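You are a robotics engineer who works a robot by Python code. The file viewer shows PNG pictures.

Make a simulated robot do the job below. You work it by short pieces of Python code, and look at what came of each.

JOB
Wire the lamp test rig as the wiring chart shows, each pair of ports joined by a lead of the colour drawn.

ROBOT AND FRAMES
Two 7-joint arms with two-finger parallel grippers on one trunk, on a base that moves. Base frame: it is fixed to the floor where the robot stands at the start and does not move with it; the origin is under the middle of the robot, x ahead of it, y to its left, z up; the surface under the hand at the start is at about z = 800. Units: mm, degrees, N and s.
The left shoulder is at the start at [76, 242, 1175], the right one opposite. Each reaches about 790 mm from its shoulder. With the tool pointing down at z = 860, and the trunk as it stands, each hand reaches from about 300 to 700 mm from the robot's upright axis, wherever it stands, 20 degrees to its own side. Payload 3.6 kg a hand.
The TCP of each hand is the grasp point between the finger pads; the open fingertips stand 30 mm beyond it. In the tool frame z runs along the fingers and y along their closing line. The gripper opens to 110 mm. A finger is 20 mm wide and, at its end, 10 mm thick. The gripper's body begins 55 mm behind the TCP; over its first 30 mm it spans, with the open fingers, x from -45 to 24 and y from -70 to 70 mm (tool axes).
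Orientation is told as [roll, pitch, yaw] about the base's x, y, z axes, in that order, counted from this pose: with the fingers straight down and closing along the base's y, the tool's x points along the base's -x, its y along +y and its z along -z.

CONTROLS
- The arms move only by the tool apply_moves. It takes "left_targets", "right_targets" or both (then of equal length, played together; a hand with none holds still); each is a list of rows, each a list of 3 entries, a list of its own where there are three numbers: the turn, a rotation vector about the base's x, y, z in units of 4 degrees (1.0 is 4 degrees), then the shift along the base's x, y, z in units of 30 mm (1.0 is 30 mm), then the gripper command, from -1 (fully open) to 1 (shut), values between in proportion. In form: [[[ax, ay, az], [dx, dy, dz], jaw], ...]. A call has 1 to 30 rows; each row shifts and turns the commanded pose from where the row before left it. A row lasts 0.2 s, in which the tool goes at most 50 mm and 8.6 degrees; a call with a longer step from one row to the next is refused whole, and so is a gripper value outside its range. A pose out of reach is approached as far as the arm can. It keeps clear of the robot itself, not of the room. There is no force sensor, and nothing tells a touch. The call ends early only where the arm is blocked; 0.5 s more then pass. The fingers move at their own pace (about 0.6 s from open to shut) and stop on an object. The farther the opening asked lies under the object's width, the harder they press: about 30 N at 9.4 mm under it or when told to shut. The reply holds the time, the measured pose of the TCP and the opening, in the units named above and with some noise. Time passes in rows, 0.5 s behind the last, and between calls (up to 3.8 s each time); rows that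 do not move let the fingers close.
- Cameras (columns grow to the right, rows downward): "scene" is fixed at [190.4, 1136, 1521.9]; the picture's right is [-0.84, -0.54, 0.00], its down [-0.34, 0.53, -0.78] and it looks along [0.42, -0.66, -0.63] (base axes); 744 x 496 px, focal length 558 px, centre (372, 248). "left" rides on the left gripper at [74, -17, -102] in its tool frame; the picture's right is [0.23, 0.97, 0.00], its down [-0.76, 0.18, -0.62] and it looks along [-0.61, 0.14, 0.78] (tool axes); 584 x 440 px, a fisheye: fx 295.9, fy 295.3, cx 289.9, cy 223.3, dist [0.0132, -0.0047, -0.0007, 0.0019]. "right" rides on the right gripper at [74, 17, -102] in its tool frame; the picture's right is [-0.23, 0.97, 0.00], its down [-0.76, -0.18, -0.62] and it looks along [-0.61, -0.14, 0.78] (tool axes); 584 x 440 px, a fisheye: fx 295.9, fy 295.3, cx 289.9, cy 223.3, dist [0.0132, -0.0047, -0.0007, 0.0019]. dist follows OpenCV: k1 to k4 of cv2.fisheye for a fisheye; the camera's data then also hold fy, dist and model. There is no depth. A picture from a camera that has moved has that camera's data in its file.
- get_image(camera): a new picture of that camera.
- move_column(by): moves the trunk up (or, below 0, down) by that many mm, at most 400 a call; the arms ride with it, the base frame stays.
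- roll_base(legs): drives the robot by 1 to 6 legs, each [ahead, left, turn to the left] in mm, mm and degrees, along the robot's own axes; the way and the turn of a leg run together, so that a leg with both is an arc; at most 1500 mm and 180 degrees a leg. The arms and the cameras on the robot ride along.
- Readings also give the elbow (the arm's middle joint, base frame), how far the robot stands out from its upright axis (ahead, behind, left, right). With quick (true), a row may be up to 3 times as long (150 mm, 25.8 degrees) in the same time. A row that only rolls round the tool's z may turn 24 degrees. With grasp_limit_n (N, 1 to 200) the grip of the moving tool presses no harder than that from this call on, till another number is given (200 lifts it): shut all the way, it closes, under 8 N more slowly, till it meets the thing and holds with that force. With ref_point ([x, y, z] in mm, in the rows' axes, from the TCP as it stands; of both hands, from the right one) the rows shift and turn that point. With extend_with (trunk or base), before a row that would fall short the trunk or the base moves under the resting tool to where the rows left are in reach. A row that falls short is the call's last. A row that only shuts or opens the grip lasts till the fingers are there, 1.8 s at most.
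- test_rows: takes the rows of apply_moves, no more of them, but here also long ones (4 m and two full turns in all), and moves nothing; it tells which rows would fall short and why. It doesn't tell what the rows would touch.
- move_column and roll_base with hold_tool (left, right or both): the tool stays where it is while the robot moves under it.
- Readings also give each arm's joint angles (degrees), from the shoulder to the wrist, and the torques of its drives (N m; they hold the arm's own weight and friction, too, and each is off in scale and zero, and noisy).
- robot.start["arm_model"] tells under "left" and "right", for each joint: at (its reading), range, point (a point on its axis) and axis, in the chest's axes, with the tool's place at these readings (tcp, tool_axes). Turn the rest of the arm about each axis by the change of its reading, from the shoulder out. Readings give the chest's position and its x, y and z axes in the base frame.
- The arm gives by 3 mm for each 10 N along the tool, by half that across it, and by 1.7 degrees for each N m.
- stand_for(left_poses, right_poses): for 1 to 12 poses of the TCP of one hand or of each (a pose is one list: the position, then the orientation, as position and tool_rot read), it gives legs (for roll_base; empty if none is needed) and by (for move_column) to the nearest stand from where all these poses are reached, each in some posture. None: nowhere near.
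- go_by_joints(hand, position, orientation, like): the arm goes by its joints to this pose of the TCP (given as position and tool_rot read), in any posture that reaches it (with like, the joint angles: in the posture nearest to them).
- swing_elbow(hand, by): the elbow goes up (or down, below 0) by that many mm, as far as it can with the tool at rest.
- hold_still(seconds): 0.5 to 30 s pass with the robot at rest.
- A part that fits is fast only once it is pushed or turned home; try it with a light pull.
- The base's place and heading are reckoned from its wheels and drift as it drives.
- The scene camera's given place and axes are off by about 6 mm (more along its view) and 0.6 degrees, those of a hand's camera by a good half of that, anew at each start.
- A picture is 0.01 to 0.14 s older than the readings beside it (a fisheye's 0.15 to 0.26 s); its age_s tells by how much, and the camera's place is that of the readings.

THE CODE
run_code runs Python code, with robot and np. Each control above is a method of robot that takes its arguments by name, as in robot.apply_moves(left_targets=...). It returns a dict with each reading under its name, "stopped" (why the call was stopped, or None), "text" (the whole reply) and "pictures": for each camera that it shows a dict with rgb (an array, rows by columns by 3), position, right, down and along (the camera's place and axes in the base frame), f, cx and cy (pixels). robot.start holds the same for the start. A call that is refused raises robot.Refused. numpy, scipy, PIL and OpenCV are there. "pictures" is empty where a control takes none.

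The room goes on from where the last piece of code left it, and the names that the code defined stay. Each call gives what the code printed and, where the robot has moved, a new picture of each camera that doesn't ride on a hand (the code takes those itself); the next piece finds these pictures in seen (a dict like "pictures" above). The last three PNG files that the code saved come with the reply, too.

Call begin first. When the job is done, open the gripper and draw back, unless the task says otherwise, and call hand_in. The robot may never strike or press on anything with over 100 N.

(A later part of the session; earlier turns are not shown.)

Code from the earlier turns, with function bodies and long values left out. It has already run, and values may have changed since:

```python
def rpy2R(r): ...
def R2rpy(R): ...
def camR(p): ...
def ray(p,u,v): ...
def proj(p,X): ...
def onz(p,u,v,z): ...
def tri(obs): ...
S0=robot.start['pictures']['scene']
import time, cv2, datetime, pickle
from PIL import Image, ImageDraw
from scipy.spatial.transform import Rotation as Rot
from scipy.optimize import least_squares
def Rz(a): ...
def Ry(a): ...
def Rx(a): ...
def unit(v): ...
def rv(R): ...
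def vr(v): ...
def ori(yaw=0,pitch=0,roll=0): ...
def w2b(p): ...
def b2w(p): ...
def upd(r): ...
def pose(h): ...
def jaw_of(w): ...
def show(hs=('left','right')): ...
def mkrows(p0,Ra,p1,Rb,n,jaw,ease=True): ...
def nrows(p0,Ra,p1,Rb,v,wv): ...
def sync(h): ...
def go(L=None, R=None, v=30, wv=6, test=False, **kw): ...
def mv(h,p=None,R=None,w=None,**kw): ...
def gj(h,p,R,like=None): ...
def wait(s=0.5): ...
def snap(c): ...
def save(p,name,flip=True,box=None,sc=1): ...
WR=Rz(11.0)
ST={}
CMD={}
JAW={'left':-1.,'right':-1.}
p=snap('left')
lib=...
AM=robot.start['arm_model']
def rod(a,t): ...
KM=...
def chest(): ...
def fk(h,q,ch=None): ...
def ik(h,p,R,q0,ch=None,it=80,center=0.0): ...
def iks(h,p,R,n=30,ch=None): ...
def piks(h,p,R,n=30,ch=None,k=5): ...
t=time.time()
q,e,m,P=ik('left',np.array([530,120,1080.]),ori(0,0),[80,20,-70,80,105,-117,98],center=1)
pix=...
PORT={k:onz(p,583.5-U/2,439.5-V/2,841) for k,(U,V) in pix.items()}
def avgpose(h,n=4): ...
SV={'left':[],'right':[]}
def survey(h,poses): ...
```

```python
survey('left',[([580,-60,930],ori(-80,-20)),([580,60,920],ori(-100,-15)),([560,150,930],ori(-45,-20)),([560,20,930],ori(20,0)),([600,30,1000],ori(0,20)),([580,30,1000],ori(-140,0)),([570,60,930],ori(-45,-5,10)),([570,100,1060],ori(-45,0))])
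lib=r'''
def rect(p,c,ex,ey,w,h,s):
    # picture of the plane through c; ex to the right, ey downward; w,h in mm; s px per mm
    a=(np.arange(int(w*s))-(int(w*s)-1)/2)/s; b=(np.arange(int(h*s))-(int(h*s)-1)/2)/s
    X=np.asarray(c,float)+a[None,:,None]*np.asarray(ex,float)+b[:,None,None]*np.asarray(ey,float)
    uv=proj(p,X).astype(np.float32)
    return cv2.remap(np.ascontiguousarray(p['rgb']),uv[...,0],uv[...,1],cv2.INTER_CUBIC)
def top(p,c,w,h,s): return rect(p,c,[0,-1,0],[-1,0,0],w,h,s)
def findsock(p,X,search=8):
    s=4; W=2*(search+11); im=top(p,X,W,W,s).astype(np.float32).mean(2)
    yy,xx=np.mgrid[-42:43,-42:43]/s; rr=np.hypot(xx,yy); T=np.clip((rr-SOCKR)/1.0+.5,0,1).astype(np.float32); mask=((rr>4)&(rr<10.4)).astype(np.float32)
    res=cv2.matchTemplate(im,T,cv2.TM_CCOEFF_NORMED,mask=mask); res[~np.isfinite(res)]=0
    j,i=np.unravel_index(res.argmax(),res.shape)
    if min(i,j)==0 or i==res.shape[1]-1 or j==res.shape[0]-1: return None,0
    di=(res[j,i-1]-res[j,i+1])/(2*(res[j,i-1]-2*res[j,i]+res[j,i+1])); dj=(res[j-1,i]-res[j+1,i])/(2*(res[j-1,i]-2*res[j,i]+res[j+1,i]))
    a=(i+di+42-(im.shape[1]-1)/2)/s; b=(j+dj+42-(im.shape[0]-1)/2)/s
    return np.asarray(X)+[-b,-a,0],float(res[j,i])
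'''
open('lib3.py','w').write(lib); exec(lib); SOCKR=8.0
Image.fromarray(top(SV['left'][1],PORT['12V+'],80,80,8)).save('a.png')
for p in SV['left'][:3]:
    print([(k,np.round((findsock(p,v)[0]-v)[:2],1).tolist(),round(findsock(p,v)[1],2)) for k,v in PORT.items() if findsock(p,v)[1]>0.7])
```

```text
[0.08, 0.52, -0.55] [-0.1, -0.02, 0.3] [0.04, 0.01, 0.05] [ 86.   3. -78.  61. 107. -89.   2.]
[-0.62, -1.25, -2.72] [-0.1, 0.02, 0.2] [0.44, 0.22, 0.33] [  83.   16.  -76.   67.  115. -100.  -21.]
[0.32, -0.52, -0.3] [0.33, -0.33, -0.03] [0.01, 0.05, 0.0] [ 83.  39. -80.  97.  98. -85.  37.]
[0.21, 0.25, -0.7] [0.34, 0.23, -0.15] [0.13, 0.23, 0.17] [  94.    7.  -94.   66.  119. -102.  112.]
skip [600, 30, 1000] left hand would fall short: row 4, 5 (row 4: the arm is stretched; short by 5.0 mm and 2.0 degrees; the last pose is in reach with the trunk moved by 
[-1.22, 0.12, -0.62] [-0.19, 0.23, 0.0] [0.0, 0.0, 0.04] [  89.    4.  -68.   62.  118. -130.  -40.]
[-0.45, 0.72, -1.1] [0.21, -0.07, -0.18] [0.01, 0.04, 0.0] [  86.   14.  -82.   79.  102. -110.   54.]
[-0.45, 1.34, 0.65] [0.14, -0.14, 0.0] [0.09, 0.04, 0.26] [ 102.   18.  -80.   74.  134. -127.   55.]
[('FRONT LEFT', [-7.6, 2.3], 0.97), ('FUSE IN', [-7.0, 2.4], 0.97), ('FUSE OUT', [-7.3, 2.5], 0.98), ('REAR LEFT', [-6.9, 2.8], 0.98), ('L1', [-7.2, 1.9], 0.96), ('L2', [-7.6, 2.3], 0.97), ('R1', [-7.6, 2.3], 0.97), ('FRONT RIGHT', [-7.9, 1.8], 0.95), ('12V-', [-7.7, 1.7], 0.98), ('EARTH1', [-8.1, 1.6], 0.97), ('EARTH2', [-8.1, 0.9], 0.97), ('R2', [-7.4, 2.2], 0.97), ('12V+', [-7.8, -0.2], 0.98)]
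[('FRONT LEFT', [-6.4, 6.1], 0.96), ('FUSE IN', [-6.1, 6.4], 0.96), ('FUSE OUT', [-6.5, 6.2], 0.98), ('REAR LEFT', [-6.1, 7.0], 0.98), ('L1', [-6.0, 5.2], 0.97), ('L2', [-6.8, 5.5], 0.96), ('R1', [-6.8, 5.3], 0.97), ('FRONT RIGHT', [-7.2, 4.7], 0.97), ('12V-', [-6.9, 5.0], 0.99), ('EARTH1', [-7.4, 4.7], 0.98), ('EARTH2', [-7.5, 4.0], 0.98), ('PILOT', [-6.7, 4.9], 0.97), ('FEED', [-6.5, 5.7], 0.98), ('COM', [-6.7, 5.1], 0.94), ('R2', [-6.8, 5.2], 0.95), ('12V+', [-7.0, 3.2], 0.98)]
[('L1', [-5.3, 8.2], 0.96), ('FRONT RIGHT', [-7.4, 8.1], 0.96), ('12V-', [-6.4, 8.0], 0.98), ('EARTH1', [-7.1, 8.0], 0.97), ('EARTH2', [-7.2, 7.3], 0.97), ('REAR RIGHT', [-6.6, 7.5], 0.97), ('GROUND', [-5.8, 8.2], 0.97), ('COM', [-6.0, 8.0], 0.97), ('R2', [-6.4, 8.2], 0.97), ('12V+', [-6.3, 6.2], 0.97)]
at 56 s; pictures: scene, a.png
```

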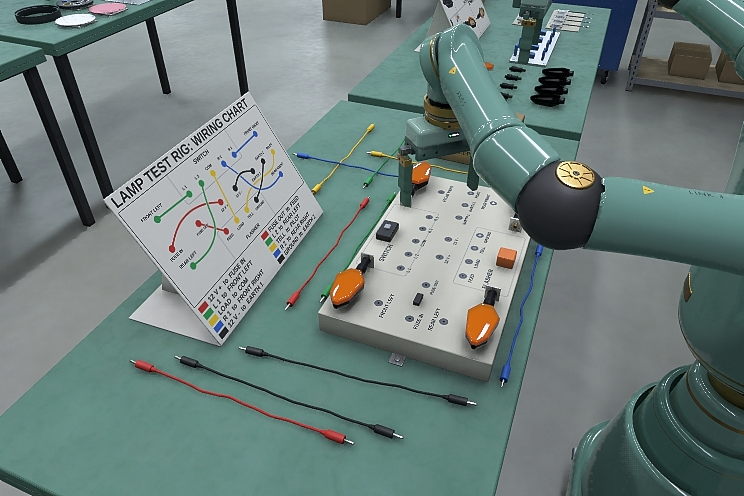

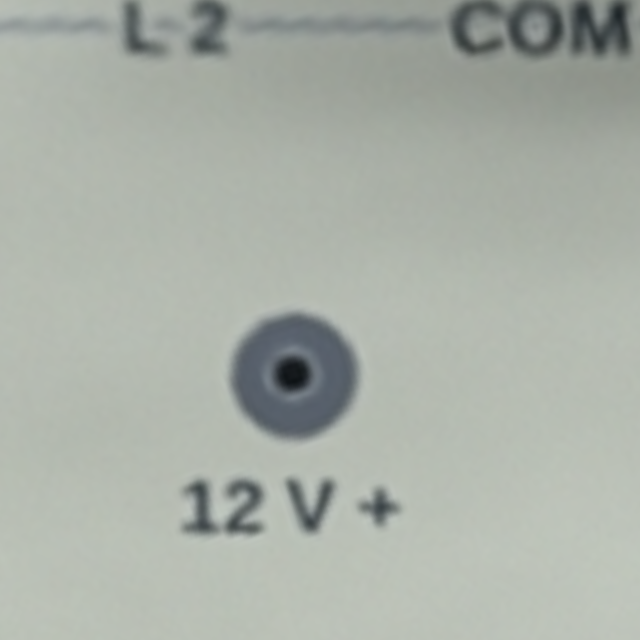

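```python
NAMES=list(PORT)
for k in PORT: PORT[k]=PORT[k]+[-6.5,4,0]
def detect(p,search=14,th=0.9):
    o={}
    for k,v in PORT.items():
        if (v-p['position'])@p['along']<20: continue
        X,sc=findsock(p,v,search)
        if sc>th: o[k]=proj(p,X)
    return o
for p in SV['left']: p['obs']=detect(p); print(len(p['obs']),end=' ')
NOM={}
def nominal(h):
    NOM[h]=(np.mean([p['tR'].T@(p['raw'][0]-p['tp']) for p in SV[h]],0),Rot.from_matrix(np.array([p['tR'].T@p['raw'][1] for p in SV[h]])).mean().as_matrix())
nominal('left'); print(NOM)
def setcam(p,pos,Rc):
    q=dict(p); q['position']=pos; q['right'],q['down'],q['along']=Rc.T; return q
def ba(hs,sp=0.7,sa=0.15):
    V=[(h,p) for h in hs for p in SV[h] if len(p['obs'])>=4]; n=len(NAMES)
    x0=np.r_[np.array([PORT[k][:2] for k in NAMES]).ravel(),PORT['L1'][2],np.zeros(6*len(hs)+6*len(V))]
    def un(x):
        P={k:np.r_[x[2*i:2*i+2],x[2*n]] for i,k in enumerate(NAMES)}
        E={h:x[2*n+1+6*i:2*n+7+6*i] for i,h in enumerate(hs)}; D=x[2*n+1+6*len(hs):].reshape(-1,6); return P,E,D
    def f(x,pr=False):
        P,E,D=un(x); res=[]
        for (h,p),d in zip(V,D):
            tp=p['ap']+d[:3]; tR=vr(d[3:])@p['aR']; e=E[h]
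            q=setcam(p,tp+tR@(NOM[h][0]+e[:3]),tR@vr(e[3:])@NOM[h][1])
            r=proj(q,np.array([P[k] for k in p['obs']]))-np.array(list(p['obs'].values()))
            if pr: print(h,len(r),'rms',round(float(np.sqrt((r**2).mean())),2),np.round(d,2).tolist())
            res+= [r.ravel()/0.15,d[:3]/sp,d[3:]/sa]
        for e in E.values(): res+=[e[:3]/3,e[3:]/0.4]
        return np.concatenate(res)
    s=least_squares(f,x0,loss='soft_l1',f_scale=2); f(s.x,True); return un(s.x)
P,E,D=ba(['left']); print({h:np.round(e,2).tolist() for h,e in E.items()})
for k,v in P.items(): print(k,v)
```

```text
13 16 16 10 13 13 15 16 13 17 {'left': (array([  74.2,  -17.4, -101.4]), array([[ 0.2, -0.8, -0.6],
       [ 1. ,  0.2,  0.1],
       [ 0. , -0.6,  0.8]]))}
left 13 rms 0.06 [0.05, 0.47, 0.0, 0.03, -0.13, -0.08]
left 16 rms 0.06 [0.28, 0.3, -0.11, -0.05, -0.06, -0.1]
left 16 rms 0.07 [-0.03, 0.22, -0.32, -0.05, -0.05, -0.06]
left 10 rms 0.1 [-0.62, -0.82, -0.25, 0.1, -0.02, 0.02]
left 13 rms 0.08 [-0.13, 0.46, 0.43, 0.05, -0.06, 0.07]
left 13 rms 0.05 [-0.08, -0.16, -0.27, 0.02, 0.03, 0.02]
left 15 rms 0.09 [-0.05, -0.21, 0.22, -0.11, -0.13, -0.04]
left 16 rms 0.07 [0.45, -0.15, 0.32, 0.11, -0.17, 0.03]
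left 13 rms 0.09 [0.19, -0.36, 0.35, -0.11, -0.05, 0.02]
left 17 rms 0.06 [-0.09, 0.18, -0.36, 0.1, -0.07, 0.13]
{'left': [-2.57, 1.52, 2.73, -0.1, -0.43, -0.18]}
FRONT LEFT [637.6 190.3 846.5]
FUSE IN [575.4 205.  846.5]
FUSE OUT [575.7 114.7 846.5]
REAR LEFT [520.4 189.7 846.5]
L1 [633.8  88.  846.5]
L2 [634.   43.9 846.5]
R1 [634.4 -88.2 846.5]
FRONT RIGHT [ 638.9 -190.3  846.5]
12V- [576.2 -30.3 846.5]
EARTH1 [ 576.5 -110.3  846.5]
EARTH2 [ 576.7 -160.2  846.5]
PILOT [ 576.8 -210.3  846.5]
REAR RIGHT [ 521.8 -190.4  846.5]
FEED [521.   65.6 846.5]
LOAD [521.1  21.6 846.5]
TELL [521.2 -22.3 846.5]
GROUND [521.5 -66.4 846.5]
COM [634.1  -0.1 846.5]
R2 [634.3 -44.1 846.5]
12V+ [576.   29.7 846.5]
at 56 s; pictures: none, as the robot has not moved
```

```python
PORT=P; EXT={'left':E['left']}
print(mv('left',[500,380,1100],ori(-30,0),test=True))
mv('left',[500,380,1100],ori(-30,0))
q,e,m,PP=ik('right',np.array([530,-200,1080.]),ori(20,0),[114,26,-94,87,142,-114,98],center=1); print(q,e,m,PP[3])
r=gj('right',[530,-200,1080],ori(20,0),like=q); show()
survey('right',[([600,-100,980],ori(0,0)),([600,0,960],ori(0,-10)),([560,100,960],ori(30,-10)),([580,60,930],ori(80,-20)),([580,-60,920],ori(100,-15)),([560,-150,930],ori(45,-20)),([560,-20,930],ori(-20,0)),([580,-30,1000],ori(140,0)),([570,-60,930],ori(45,-5,-10)),([570,-100,1060],ori(45,0))])
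for p in SV['right']: p['obs']=detect(p); print(len(p['obs']),end=' ')
nominal('right')
P,E,D=ba(['left','right']); print({h:np.round(e,2).tolist() for h,e in E.items()})
print(P['COM'],P['FRONT LEFT'],P['REAR RIGHT'])
```

```text
every row is in reach
[ 113.9   38.   -94.    90.5  140.9 -116.8   71.6] 6.13686155517599e-13 23.14543322833356 [ 333.2 -409.9 1238.8]
left [ 499.8  380.8 1098. ] [  0.1  -0.1 -30.2] w 110.2 q [ 106   62  -80   93  144 -135   52] elb [ 249.  504. 1207.]
right [ 529.3 -200.3 1081.4] [ 0.  -0.1 20. ] w 110.0 q [ 113   38  -94   91  140 -116   71] elb [ 332. -412. 1244.]
[-0.11, 0.92, -1.6] [0.2, 0.4, -0.0] [0.04, 0.01, 0.0] [ 101.   15.  -97.   63.  128. -103.   80.]
[1.25, 2.11, -1.65] [-0.0, 0.08, 0.0] [0.01, 0.07, 0.05] [ 99.   2. -98.  61. 114. -93.  87.]
[1.33, -1.24, -1.92] [-0.28, 0.1, 0.07] [0.04, 0.05, 0.04] [ 96.  -9. -93.  55. 112. -94.  63.]
[0.45, 0.43, -0.65] [-0.11, -0.08, -0.03] [0.27, 0.05, 0.05] [ 86.   3. -82.  59. 108. -85.  -1.]
[1.39, 2.51, -1.45] [-0.0, -0.0, 0.0] [0.04, 0.01, 0.05] [ 85.  17. -80.  66. 117. -96. -24.]
[1.22, 1.05, -1.6] [-0.14, 0.14, -0.1] [0.03, 0.05, 0.0] [ 85.  39. -84.  96.  99. -82.  35.]
[1.25, -0.21, -0.17] [0.01, 0.32, 0.08] [0.01, 0.05, 0.04] [ 96.   7. -98.  66. 121. -98. 109.]
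[1.76, 0.5, -1.7] [0.0, 0.0, -0.18] [0.01, 0.05, 0.0] [  90.    5.  -71.   61.  118. -127.  -42.]
[0.81, 0.9, -1.9] [-0.28, -0.0, 0.28] [0.0, 0.0, 0.0] [  88.   15.  -85.   78.  102. -107.   53.]
[1.01, 0.26, -1.9] [-0.14, 0.0, 0.0] [0.04, 0.06, 0.0] [ 102.   19.  -83.   73.  133. -123.   52.]
14 16 15 7 13 13 13 15 13 18 left 13 rms 0.05 [0.13, 0.24, 0.07, 0.07, -0.11, -0.09]
left 16 rms 0.06 [0.13, 0.09, -0.22, -0.01, -0.05, -0.09]
left 16 rms 0.08 [-0.07, 0.13, -0.53, -0.02, -0.07, -0.04]
left 10 rms 0.1 [-0.46, -0.71, -0.4, 0.1, 0.01, 0.02]
left 13 rms 0.09 [0.19, 0.47, 0.38, 0.03, -0.01, 0.05]
left 13 rms 0.03 [-0.24, 0.0, -0.25, 0.01, 0.03, 0.02]
left 15 rms 0.08 [-0.12, -0.45, 0.2, -0.07, -0.14, -0.03]
left 16 rms 0.08 [0.71, -0.67, 0.34, 0.14, -0.11, 0.02]
left 13 rms 0.09 [0.12, -0.61, 0.4, -0.1, -0.04, 0.02]
left 17 rms 0.07 [0.14, -0.13, -0.22, 0.12, -0.05, 0.13]
right 14 rms 0.05 [-0.24, -0.16, 0.12, -0.02, -0.13, 0.04]
right 16 rms 0.09 [-1.06, 0.1, 0.51, 0.02, -0.09, -0.01]
right 15 rms 0.07 [-0.27, 0.64, 1.03, -0.02, 0.04, 0.06]
right 7 rms 0.06 [0.76, 0.32, -0.57, 0.0, 0.07, 0.08]
right 13 rms 0.1 [0.06, -0.02, -0.78, -0.05, -0.02, 0.01]
right 13 rms 0.06 [0.39, 0.57, -0.44, -0.03, 0.03, 0.02]
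right 13 rms 0.08 [0.0, 0.1, -0.8, 0.01, -0.08, -0.01]
right 15 rms 0.06 [-0.37, 0.13, 0.19, 0.06, -0.03, -0.0]
right 13 rms 0.08 [0.34, -0.31, 1.2, -0.07, 0.04, -0.13]
right 18 rms 0.06 [-0.21, 0.18, 0.01, -0.07, -0.02, -0.01]
{'left': [-2.72, 1.31, 3.82, -0.12, -0.39, -0.18], 'right': [-1.83, -1.4, 0.75, 0.21, 0.02, -0.18]}
[634.1  -0.4 845.4] [637.7 190.  845.4] [ 521.8 -190.5  845.4]
at 110 s; pictures: scene
```

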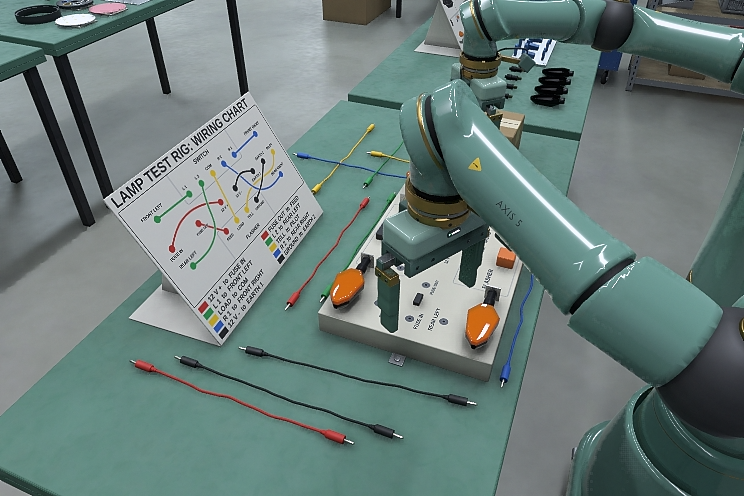

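```python
PORT=P; EXT=dict(E)
lib=r'''
def camof(h): return NOM[h][0]+EXT[h][:3], vr(EXT[h][3:])@NOM[h][1]
def snap(c):
    p=dict(robot.get_image(camera=c)['pictures'][c]); Rc=WR.T@camR(p); pos=b2w(p['position']); p['name']=c
    if c!='scene':
        p['raw']=(pos.copy(),Rc.copy()); tR=Rc@NOM[c][1].T; tp=pos-tR@NOM[c][0]; p['tp'],p['tR']=tp,tR
        a,b=camof(c); pos=tp+tR@a; Rc=tR@b
    return setcam(p,pos,Rc)
def toolcam(p):
    a,b=camof(p['name']); return setcam(p,a,b)
def topgrid(p,c,w,h,s,name=None,step=50):
    im=Image.fromarray(top(p,c,w,h,s)); d=ImageDraw.Draw(im)
    for x in np.arange(np.ceil((c[0]-h/2)/step)*step,c[0]+h/2,step):
        v=(c[0]+h/2-x)*s; d.line([(0,v),(8,v)],fill=(255,255,0)); d.text((10,v-5),'%d'%x,fill=(255,255,0))
        for y in np.arange(np.ceil((c[1]-w/2)/step)*step,c[1]+w/2,step):
            u=(c[1]+w/2-y)*s; d.line([(u-2,v),(u+2,v)],fill=(255,0,255)); d.line([(u,v-2),(u,v+2)],fill=(255,0,255))
    for y in np.arange(np.ceil((c[1]-w/2)/step)*step,c[1]+w/2,step):
        u=(c[1]+w/2-y)*s; d.text((u-10,2),'%d'%y,fill=(255,255,0))
    if name: im.save(name+'.png')
    return im
def hcat(ims,name):
    ims=[Image.fromarray(np.ascontiguousarray(i)) if isinstance(i,np.ndarray) else i for i in ims]
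    o=Image.new('RGB',(sum(i.width+4 for i in ims),max(i.height for i in ims))); x=0
    for i in ims: o.paste(i,(x,0)); x+=i.width+4
    o.save(name+'.png')
'''
open('lib4.py','w').write(lib); exec(lib)
mv('right',[500,-330,1100],ori(30,0))
mv('left',[520,400,920],ori(0,0)); wait(); A=snap('left')
mv('left',[500,420,880],ori(-90,-20)); wait(); B=snap('left')
hcat([topgrid(A,[530,420,809],200,200,3,step=20),topgrid(B,[530,420,809],200,200,3,step=20)],'a')
save(B,'left',sc=1.5)
```

```text
at 118 s; pictures: scene, a.png, left.png
```

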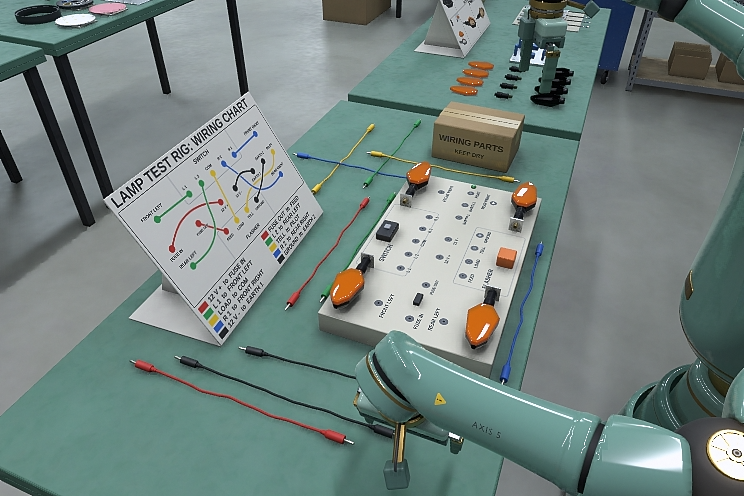

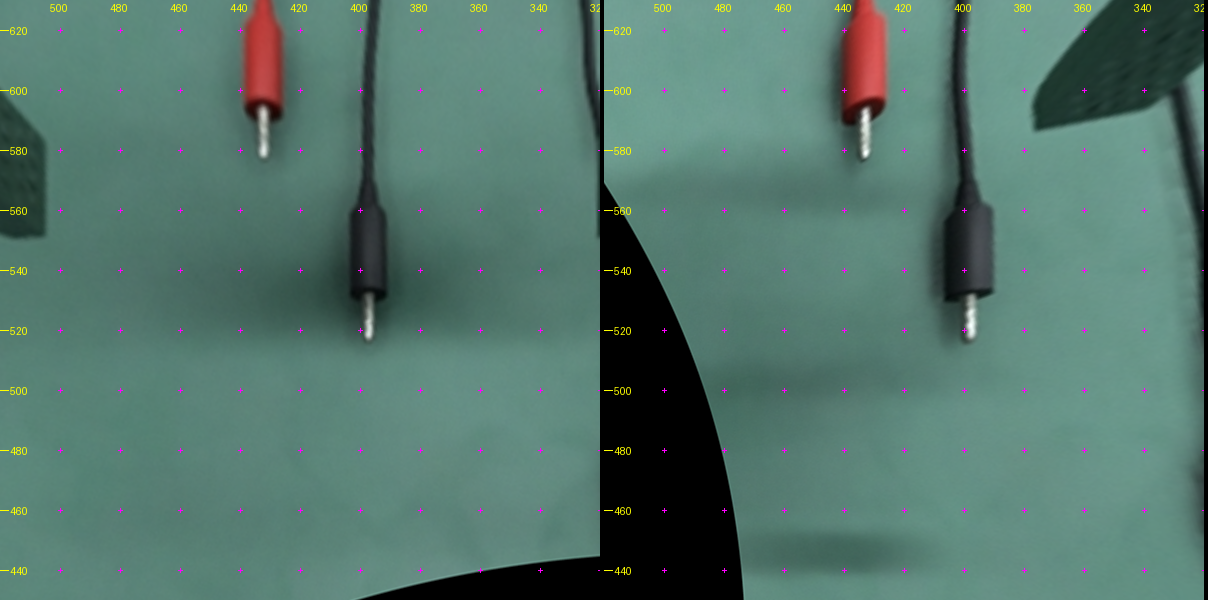

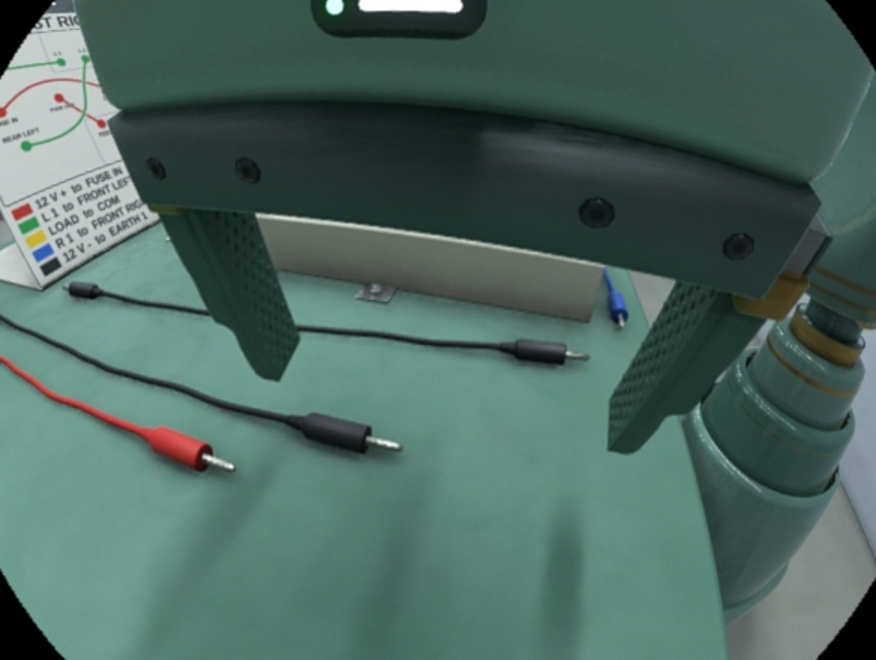

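```python
def grip(h,w,**kw):
    JAW[h]=jaw_of(w); return upd(robot.apply_moves(**{h+'_targets':[[[0,0,0],[0,0,0],JAW[h]]]},**kw))
mv('left',[500,420,960],ori(-90,-20))
FG={}
for h in ['left','right']:
    for w in [110,60,12]:
        grip(h,w); wait(); FG[h,w]=(snap(h),ST[h+'_width'])
def overlay(p,pts,c,half,sc,lines=True,col=(255,0,255)):
    u,v=np.round(c).astype(int); im=Image.fromarray(p['rgb']).crop((u-half,v-half,u+half,v+half)).resize((2*half*sc,2*half*sc),Image.BICUBIC); d=ImageDraw.Draw(im)
    for P_ in pts:
        uv=(proj(p,np.array(P_,float))-[u-half,v-half]+.5)*sc
        if lines and len(uv)>1: d.line([tuple(x) for x in uv],fill=col)
        else:
            for x in uv: d.ellipse([x[0]-1.5,x[1]-1.5,x[0]+1.5,x[1]+1.5],fill=col)
    return im.rotate(180)
for h in ['left','right']:
    ims=[]
    for w,sg in [(110,1),(110,-1),(12,0)]:
        p,wm=FG[h,w]; t=toolcam(p); print(h,w,wm)
        pts=[[[10,s*wm/2,0],[10,s*wm/2,30],[-10,s*wm/2,30],[-10,s*wm/2,0]] for s in (1,-1)]+[[[10,s*wm/2,30],[10,s*(wm/2+10),30]] for s in (1,-1)]
        ims.append(overlay(t,pts,proj(t,[0,sg*wm/2,20]),50,4))
    hcat(ims,h)
```

```text
left 110 110.2
left 110 110.2
left 12 12.3
right 110 110.0
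right 110 110.0
right 12 11.8
at 126 s; pictures: scene, left.png, right.png
```

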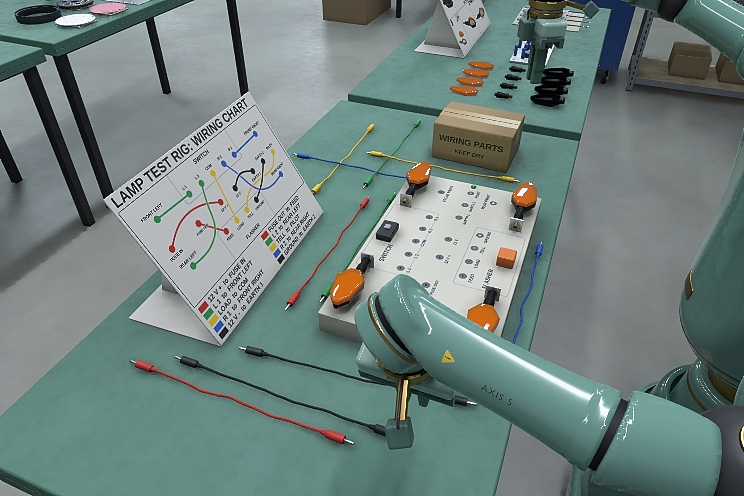

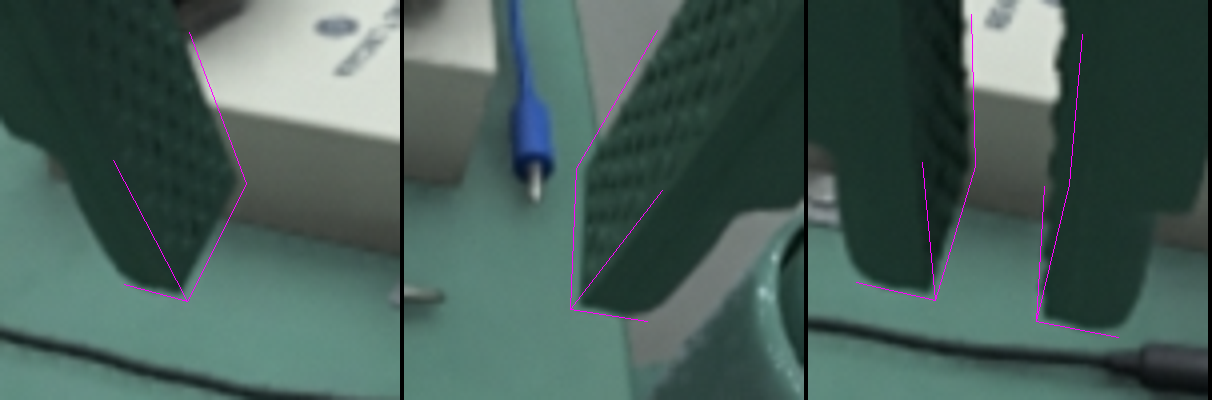

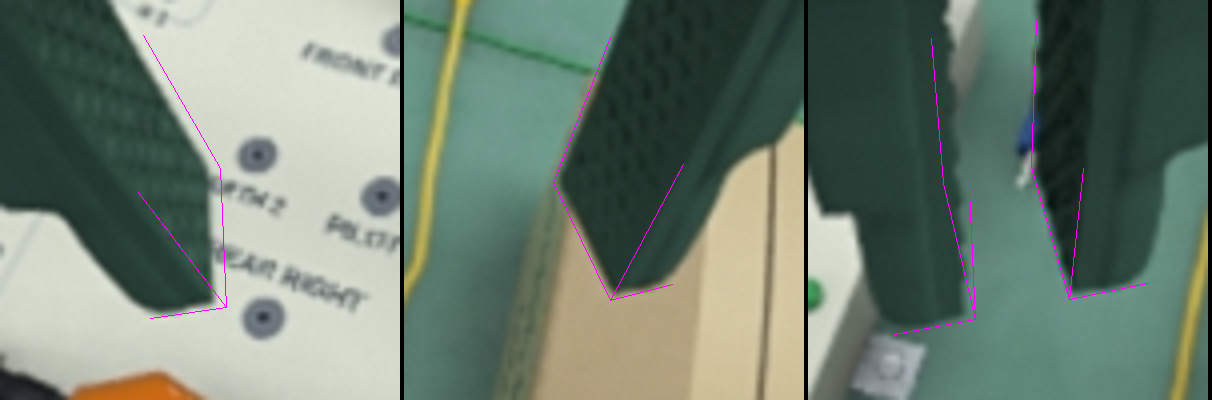

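```python
grip('right',50)
mv('left',[607,432,880],ori(0,0),36); wait(); C=snap('left')
hcat([topgrid(C,[607,432,808.5],100,100,5,step=10),topgrid(B,[607,432,808.5],100,100,5,step=10)],'a')
show(['left'])
```

```text
left [606.9 431.5 880.8] [ 0.2 -0.1 -0.1] w 36.2 q [ 81  41 -77  47 110 -99  35] elb [ 321.  428. 1116.]
at 130 s; pictures: scene, a.png
```

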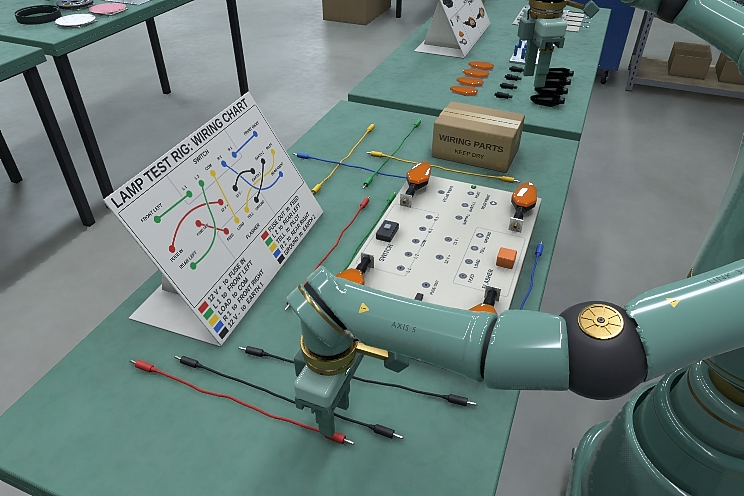

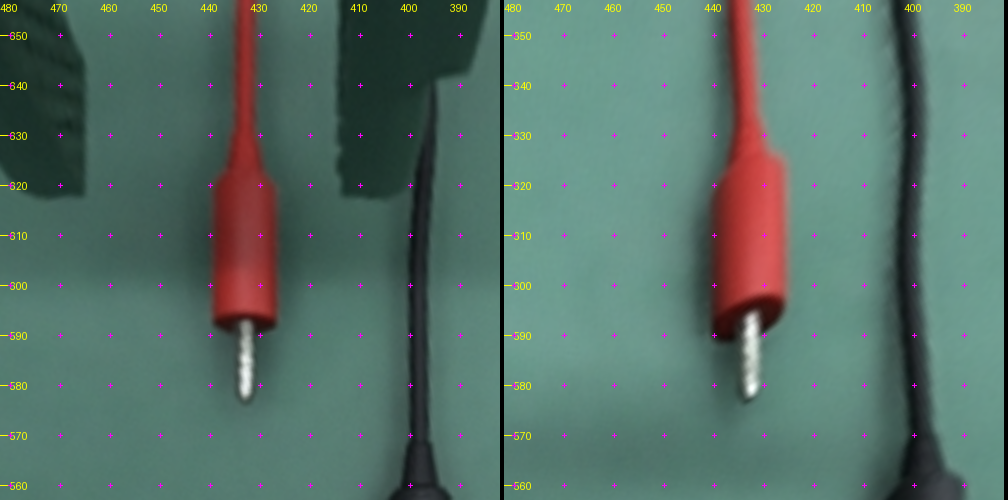

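```python
mv('left',[607,433,850],ori(0,0),28,v=15); mv('left',[607,433,833],v=8); show(['left'])
grip('left',0); print(ST['left_width'])
mv('left',[615,433,930],v=15); wait(); p=snap('left'); save(p,'left')
show(['left'])
```

```text
left [606.4 433.4 832.7] [ 0.2 -0.1 -0.1] w 27.9 q [ 78  39 -76  42 107 -93  30] elb [ 326.  416. 1086.]
11.1
left [614.4 433.1 928.6] [ 0.2  0.  -0.1] w 11.1 q [  86   42  -75   49  113 -108   40] elb [ 328.  432. 1131.]
at 135 s; pictures: scene, left.png
```

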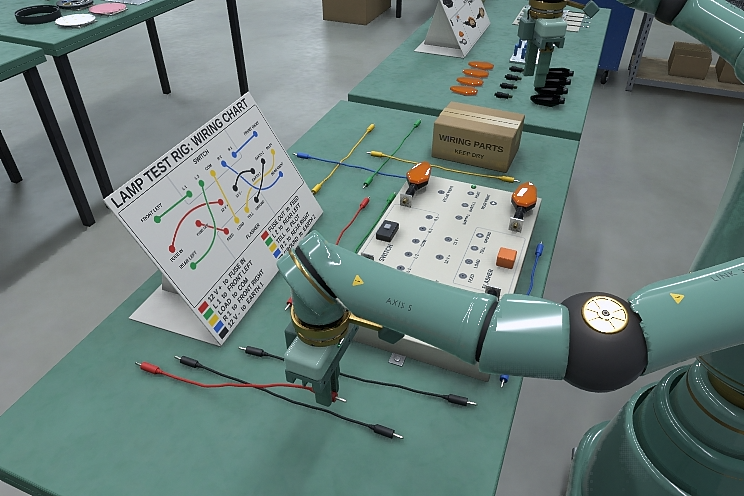

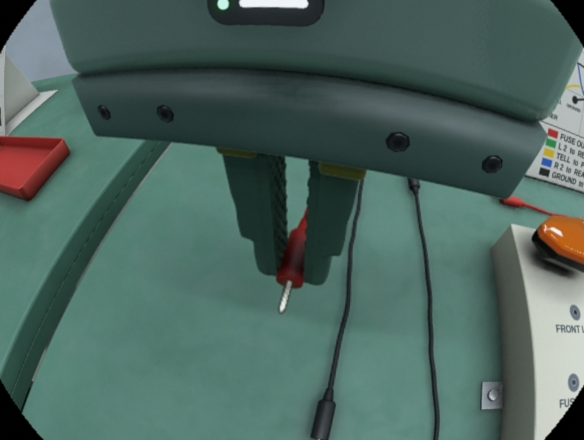

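```python
mv('left',[600,433,1100],v=20); mv('left',[520,400,1230],v=20); wait(1)
show(['left'])
t=mv('right',[500,-100,1100],ori(90,-45),test=True); print(t)
if 'short' not in t: mv('right',[500,-100,1100],ori(90,-45))
wait(); p=snap('right'); save(p,'right',sc=1.5); show()
```

```text
left [ 520.7  400.4 1227.9] [ 0.4 -0.3 -0.2] w 11.1 q [ 142   48 -116   70  164 -136   70] elb [ 253.  460. 1321.]
every row is in reach
left [ 520.6  400.5 1227.9] [ 0.4 -0.3 -0.2] w 11.1 q [ 142   48 -116   70  164 -136   70] elb [ 252.  458. 1322.]
right [ 500.6  -99.5 1099.5] [  0.1 -44.7  89.8] w 49.7 q [ 80  41 -53 101 134 -94  -5] elb [ 323. -426. 1113.]
at 145 s; pictures: scene, right.png
```

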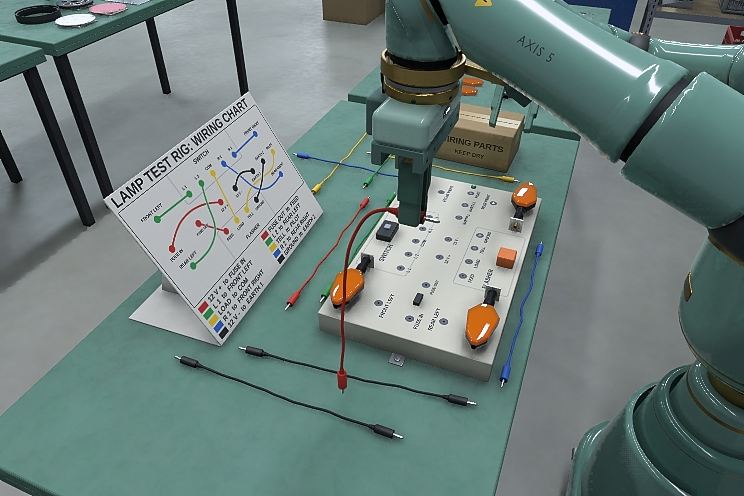

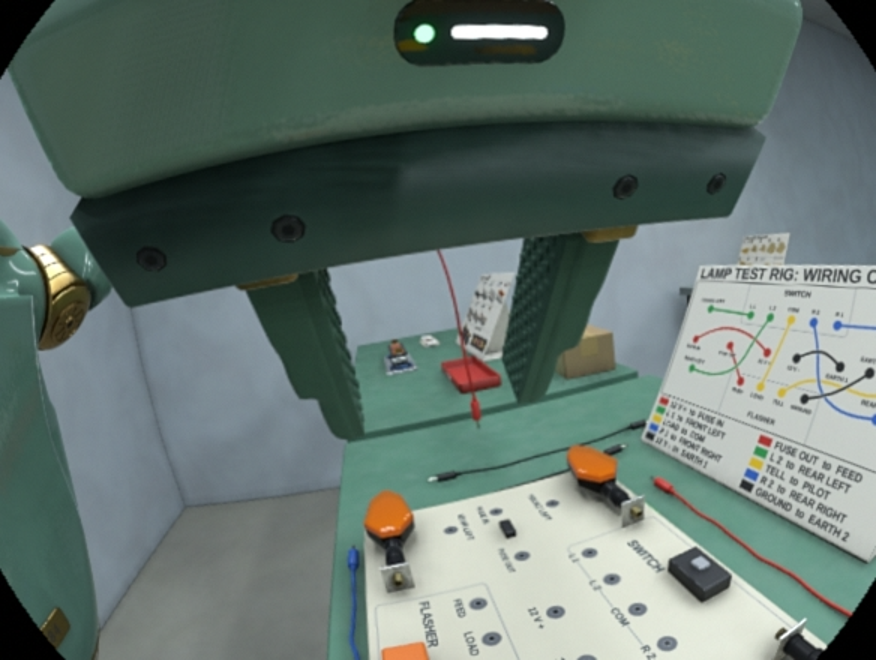

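```python
def pnp(p,obs,sp=5,sa=0.6):
    X=np.array([PORT[k] for k in obs]); U=np.array(list(obs.values())); Rc=camR(p)
    f=lambda x: np.r_[((proj(setcam(p,p['position']+x[:3],vr(x[3:])@Rc),X)-U)/0.15).ravel(),x[:3]/sp,x[3:]/sa]
    s=least_squares(f,np.zeros(6),loss='soft_l1',f_scale=2); x=s.x
    return setcam(p,p['position']+x[:3],vr(x[3:])@Rc),x,float(np.sqrt((f(x)[:-6]**2).mean())*0.15)
s0=setcam(S0,b2w(S0['position']),WR.T@camR(S0))
o=detect(s0,search=20,th=0.8); print(len(o)); SC,x,e=pnp(s0,o); print(np.round(x,2),e)
o=detect(SC,search=5,th=0.8); print(len(o)); SC,x,e=pnp(s0,o); print(np.round(x,2),e, SC['position'])
def scene():
    p=dict(SC); p['rgb']=robot.get_image(camera='scene')['pictures']['scene']['rgb']; p['name']='scene'; return p
ims=[]
for i in range(6):
    wait(0.5); s=scene(); ims.append(Image.fromarray(s['rgb']).crop((320,350,370,400)).resize((200,200),Image.BICUBIC)); print(ST['time'],end=' ')
hcat(ims,'a')
p=snap('right')
print(tri([(s,342,392),(p,583.5-478/1.5,439.5-428/1.5)]),tri([(s,343,372),(p,583.5-475/1.5,439.5-399/1.5)]))
```

```text
20
[-1.8 -0.7  1.  -0.1  0.1  0.5] 0.05257414506532395
20
[-1.8 -0.7  1.  -0.1  0.1  0.5] 0.05221756931149357 [ 385.5  837.5 1522.9]
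145.9 146.4 146.9 147.5 148.0 148.5 [608.1 401.2 871. ] [607.5 400.7 917. ]
at 148 s; pictures: scene, a.png
```

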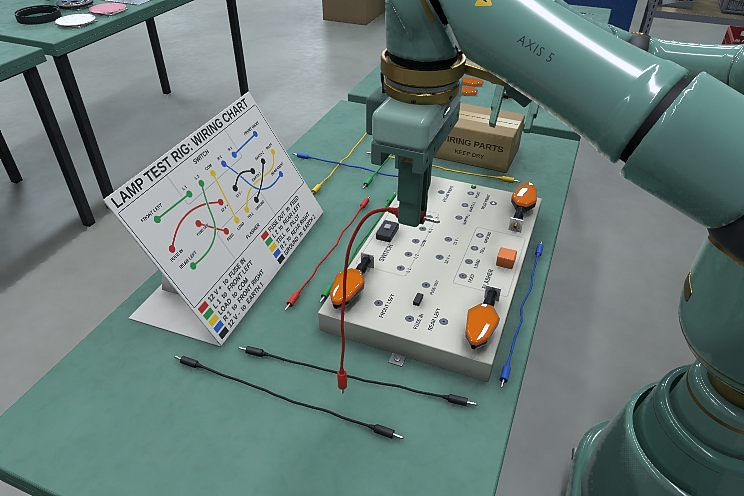

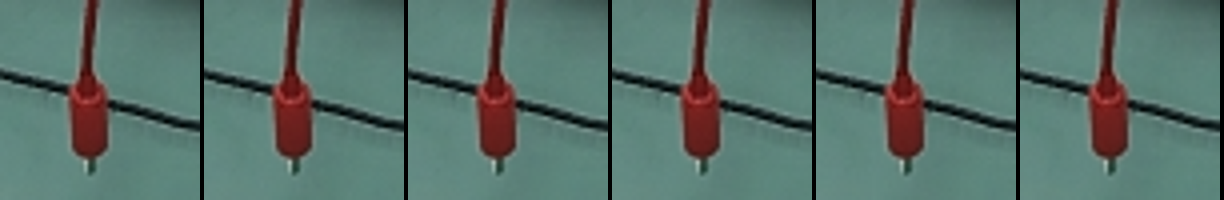

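```python
def col(by,**kw):
    r=upd(robot.move_column(by=by,**kw)); sync('left'); sync('right'); print('chest',chest()[0],'tilt',np.degrees(np.arcsin(-chest()[1][2,0])).round(1),ST['trunk travel left (down, up)']); return r
mv('right',[480,-250,1100],ori(90,-33))
col(150); show()
for h,p_,R_ in [('left',[470,100,1370],ori(-90,0)),('right',[470,0,1085],ori(90,-33)),('right',[470,-110,1340],ori(90,0)),('right',[576,45,885],ori(90,-33)),('right',[634,60,885],ori(90,-33)),('left',[634,200,885],ori(-90,-33))]:
    q,e,m,PP=ik(h,np.array(p_,float),R_,[90,20,-80,80,110,-100,0],center=1); print(h,p_,q.round(),round(e,1),round(m),PP[3].round())
print(mv('left',[470,100,1370],ori(-90,0),test=True))
```

```text
chest [  58.2    2.8 1179.7] tilt 8.9 [-292.0, 471.0]
left [ 520.6  400.4 1227.9] [ 0.4 -0.3 -0.2] w 11.1 q [ 142   48 -116   70  164 -136   70] elb [ 252.  458. 1322.]
right [ 480.  -249.7 1100.4] [  0.2 -32.9  90.1] w 49.7 q [  84   59  -54  101  148 -112  -10] elb [ 255. -494. 1147.]
left [470, 100, 1370] [ 170.  -23. -147.   32.  164. -164.   16.] 690.0 0 [ 191.  108. 1435.]
right [470, 0, 1085] [ 91.  27. -68. 103. 124. -93.  12.] 0.0 40 [ 366. -356. 1148.]
right [470, -110, 1340] [ 158.   11. -118.   58.  164. -144.   11.] 312.3 0 [ 248. -273. 1437.]
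right [576, 45, 885] [ 69.   6. -60.  61. 100. -86. -22.] 0.0 29 [ 356. -246. 1033.]
right [634, 60, 885] [ 81. -16. -40.  11.  90. -84. -51.] 2.5 7 [ 366. -138. 1108.]
left [634, 200, 885] [  68.   20.  -36.   46.  107. -108.  -45.] 0.0 43 [ 346.  333. 1042.]
left hand would fall short: row 1, 2, 3, 4, 5, 6, 7, 8, 9, 10, 11, 12, 13, 14, 15 (row 1: joint 5 at its end (1 is at the shoulder); short by 8.0 mm and 2.0 degrees; another posture of the arm reaches the last pose; with extend_with the robot looks for a place from which the rows are in reach)
at 151 s; pictures: scene
```

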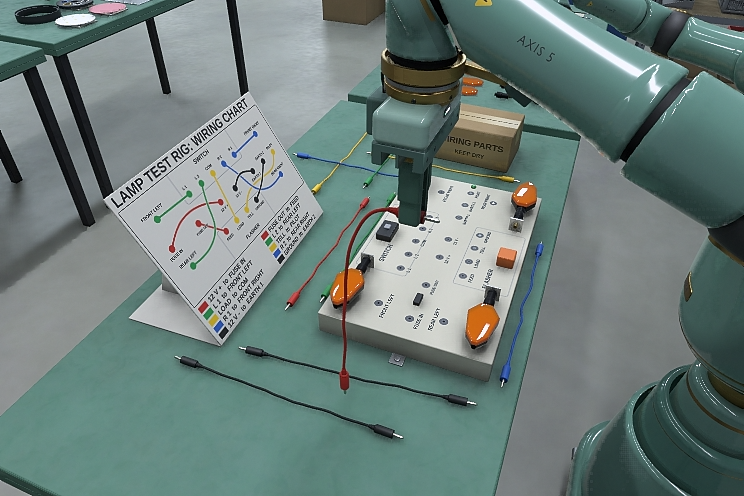

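```python
print(ST['text'])
```

```text
time: 150.5
left_position: [404.8, 731.7, 1227.9]
left_tool_rot: [0.4, -0.3, 10.8]
left_width: 11.1
left_joint angles: [142.1, 48.5, -115.7, 70.0, 163.7, -136.0, 69.5]
left_joint torques: [15.51, -7.73, 5.16, -3.38, 0.04, -0.01, 0.09]
left_elbow: [129.8, 737.2, 1321.7]
left hand out of reach, approached as far as the arm can: row 1
right_position: [489.0, 85.8, 1100.4]
right_tool_rot: [0.2, -32.9, 101.1]
right_width: 49.7
right_joint angles: [83.9, 59.2, -54.5, 101.0, 148.0, -111.7, -9.5]
right_joint torques: [12.93, 2.39, 6.46, 0.86, 0.32, 0.73, -0.08]
right_elbow: [315.1, -196.5, 1146.9]
trunk travel left (down, up): [-292.0, 471.0]
robot x, y, heading: [-29.7, 238.9, 11.1]
stands out: [571.0, 277.0, 530.0, 573.0]
chest position: [26.8, 253.2, 1179.7]
chest axes: [[0.9701, 0.1874, -0.1544], [-0.1896, 0.9819, 0.0], [0.1516, 0.0293, 0.988]]
at 151 s; pictures: none, as the robot has not moved
```

```python
col(250,hold_tool='both'); show()
for h,p_,R_ in [('left',[450,100,1350],ori(-90,0)),('right',[450,0,1065],ori(90,-33)),('right',[450,-110,1320],ori(90,0)),('right',[576,45,885],ori(90,-33)),('right',[634,60,885],ori(90,-33)),('left',[634,200,885],ori(-90,-33))]:
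    q,e,m,PP=ik(h,np.array(p_,float),R_,[90,20,-80,80,110,-100,0],center=1); print(h,p_,q.round(),round(e,1),round(m),PP[3].round())
print(mv('left',[450,100,1350],ori(-90,0),test=True))
```

```text
chest [   9.1    2.3 1426.2] tilt 1.0 [-542.0, 221.0]
left [ 520.3  400.5 1227.4] [ 0.4 -0.3 -0.2] w 11.1 q [ 104   52 -113   74  130  -95   49] elb [ 240.  473. 1461.]
right [ 480.1 -250.1 1097.1] [  0.2 -32.9  90.1] w 49.7 q [ 49  47 -54  80 120 -89 -44] elb [ 211. -451. 1285.]
left [450, 100, 1350] [ 109.   26.  -93.   92.  144. -115.   15.] 0.0 20 [ 310.  352. 1513.]
right [450, 0, 1065] [ 48.  19. -63.  83.  92. -79. -19.] 0.0 42 [ 258. -319. 1228.]
right [450, -110, 1320] [ 105.   28.  -93.   95.  139. -113.   13.] 0.0 25 [ 309. -362. 1493.]
right [576, 45, 885] [ 46.  -9. -57.  22.  87. -62. -64.] 135.6 14 [ 254. -167. 1221.]
right [634, 60, 885] [ 51. -16. -58.   7.  96. -61. -73.] 192.9 5 [ 262. -132. 1248.]
left [634, 200, 885] [ 49.   9. -38.  22.  90. -80. -78.] 154.7 20 [ 275.  276. 1235.]
every row is in reach
at 155 s; pictures: scene
```

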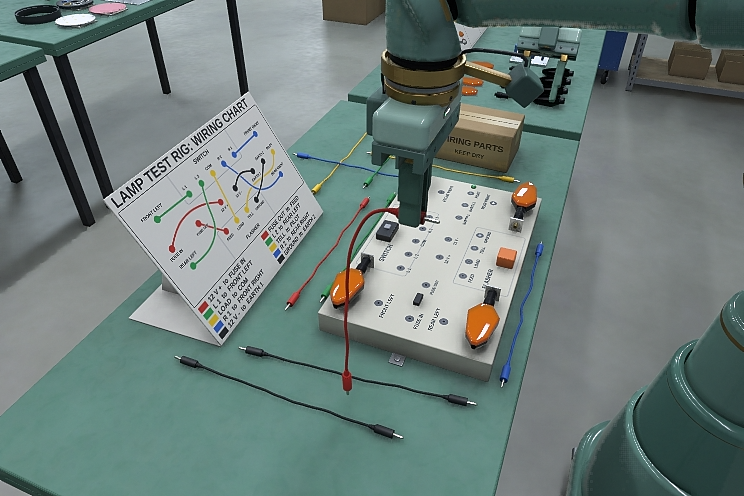

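```python
mv('left',[520,380,1350],ori(-30,0)); mv('left',[450,100,1350],ori(-90,0),v=20)
mv('right',[450,-65,1045],ori(90,-33),44); wait(3)
pr=snap('right'); pl=snap('left'); s=scene(); show()
hcat([pl['rgb'][::-1,::-1],pr['rgb'][::-1,::-1]],'a')
```

```text
left [ 449.8  102.4 1351.5] [ -0.1  -0.4 -89.7] w 11.1 q [ 110   26  -95   92  144 -113   13] elb [ 304.  354. 1523.]
right [ 452.3  -65.  1047.6] [ -0.1 -33.   89.9] w 43.4 q [ 46  28 -62  85  96 -76 -27] elb [ 239. -365. 1233.]
at 165 s; pictures: scene, a.png
```

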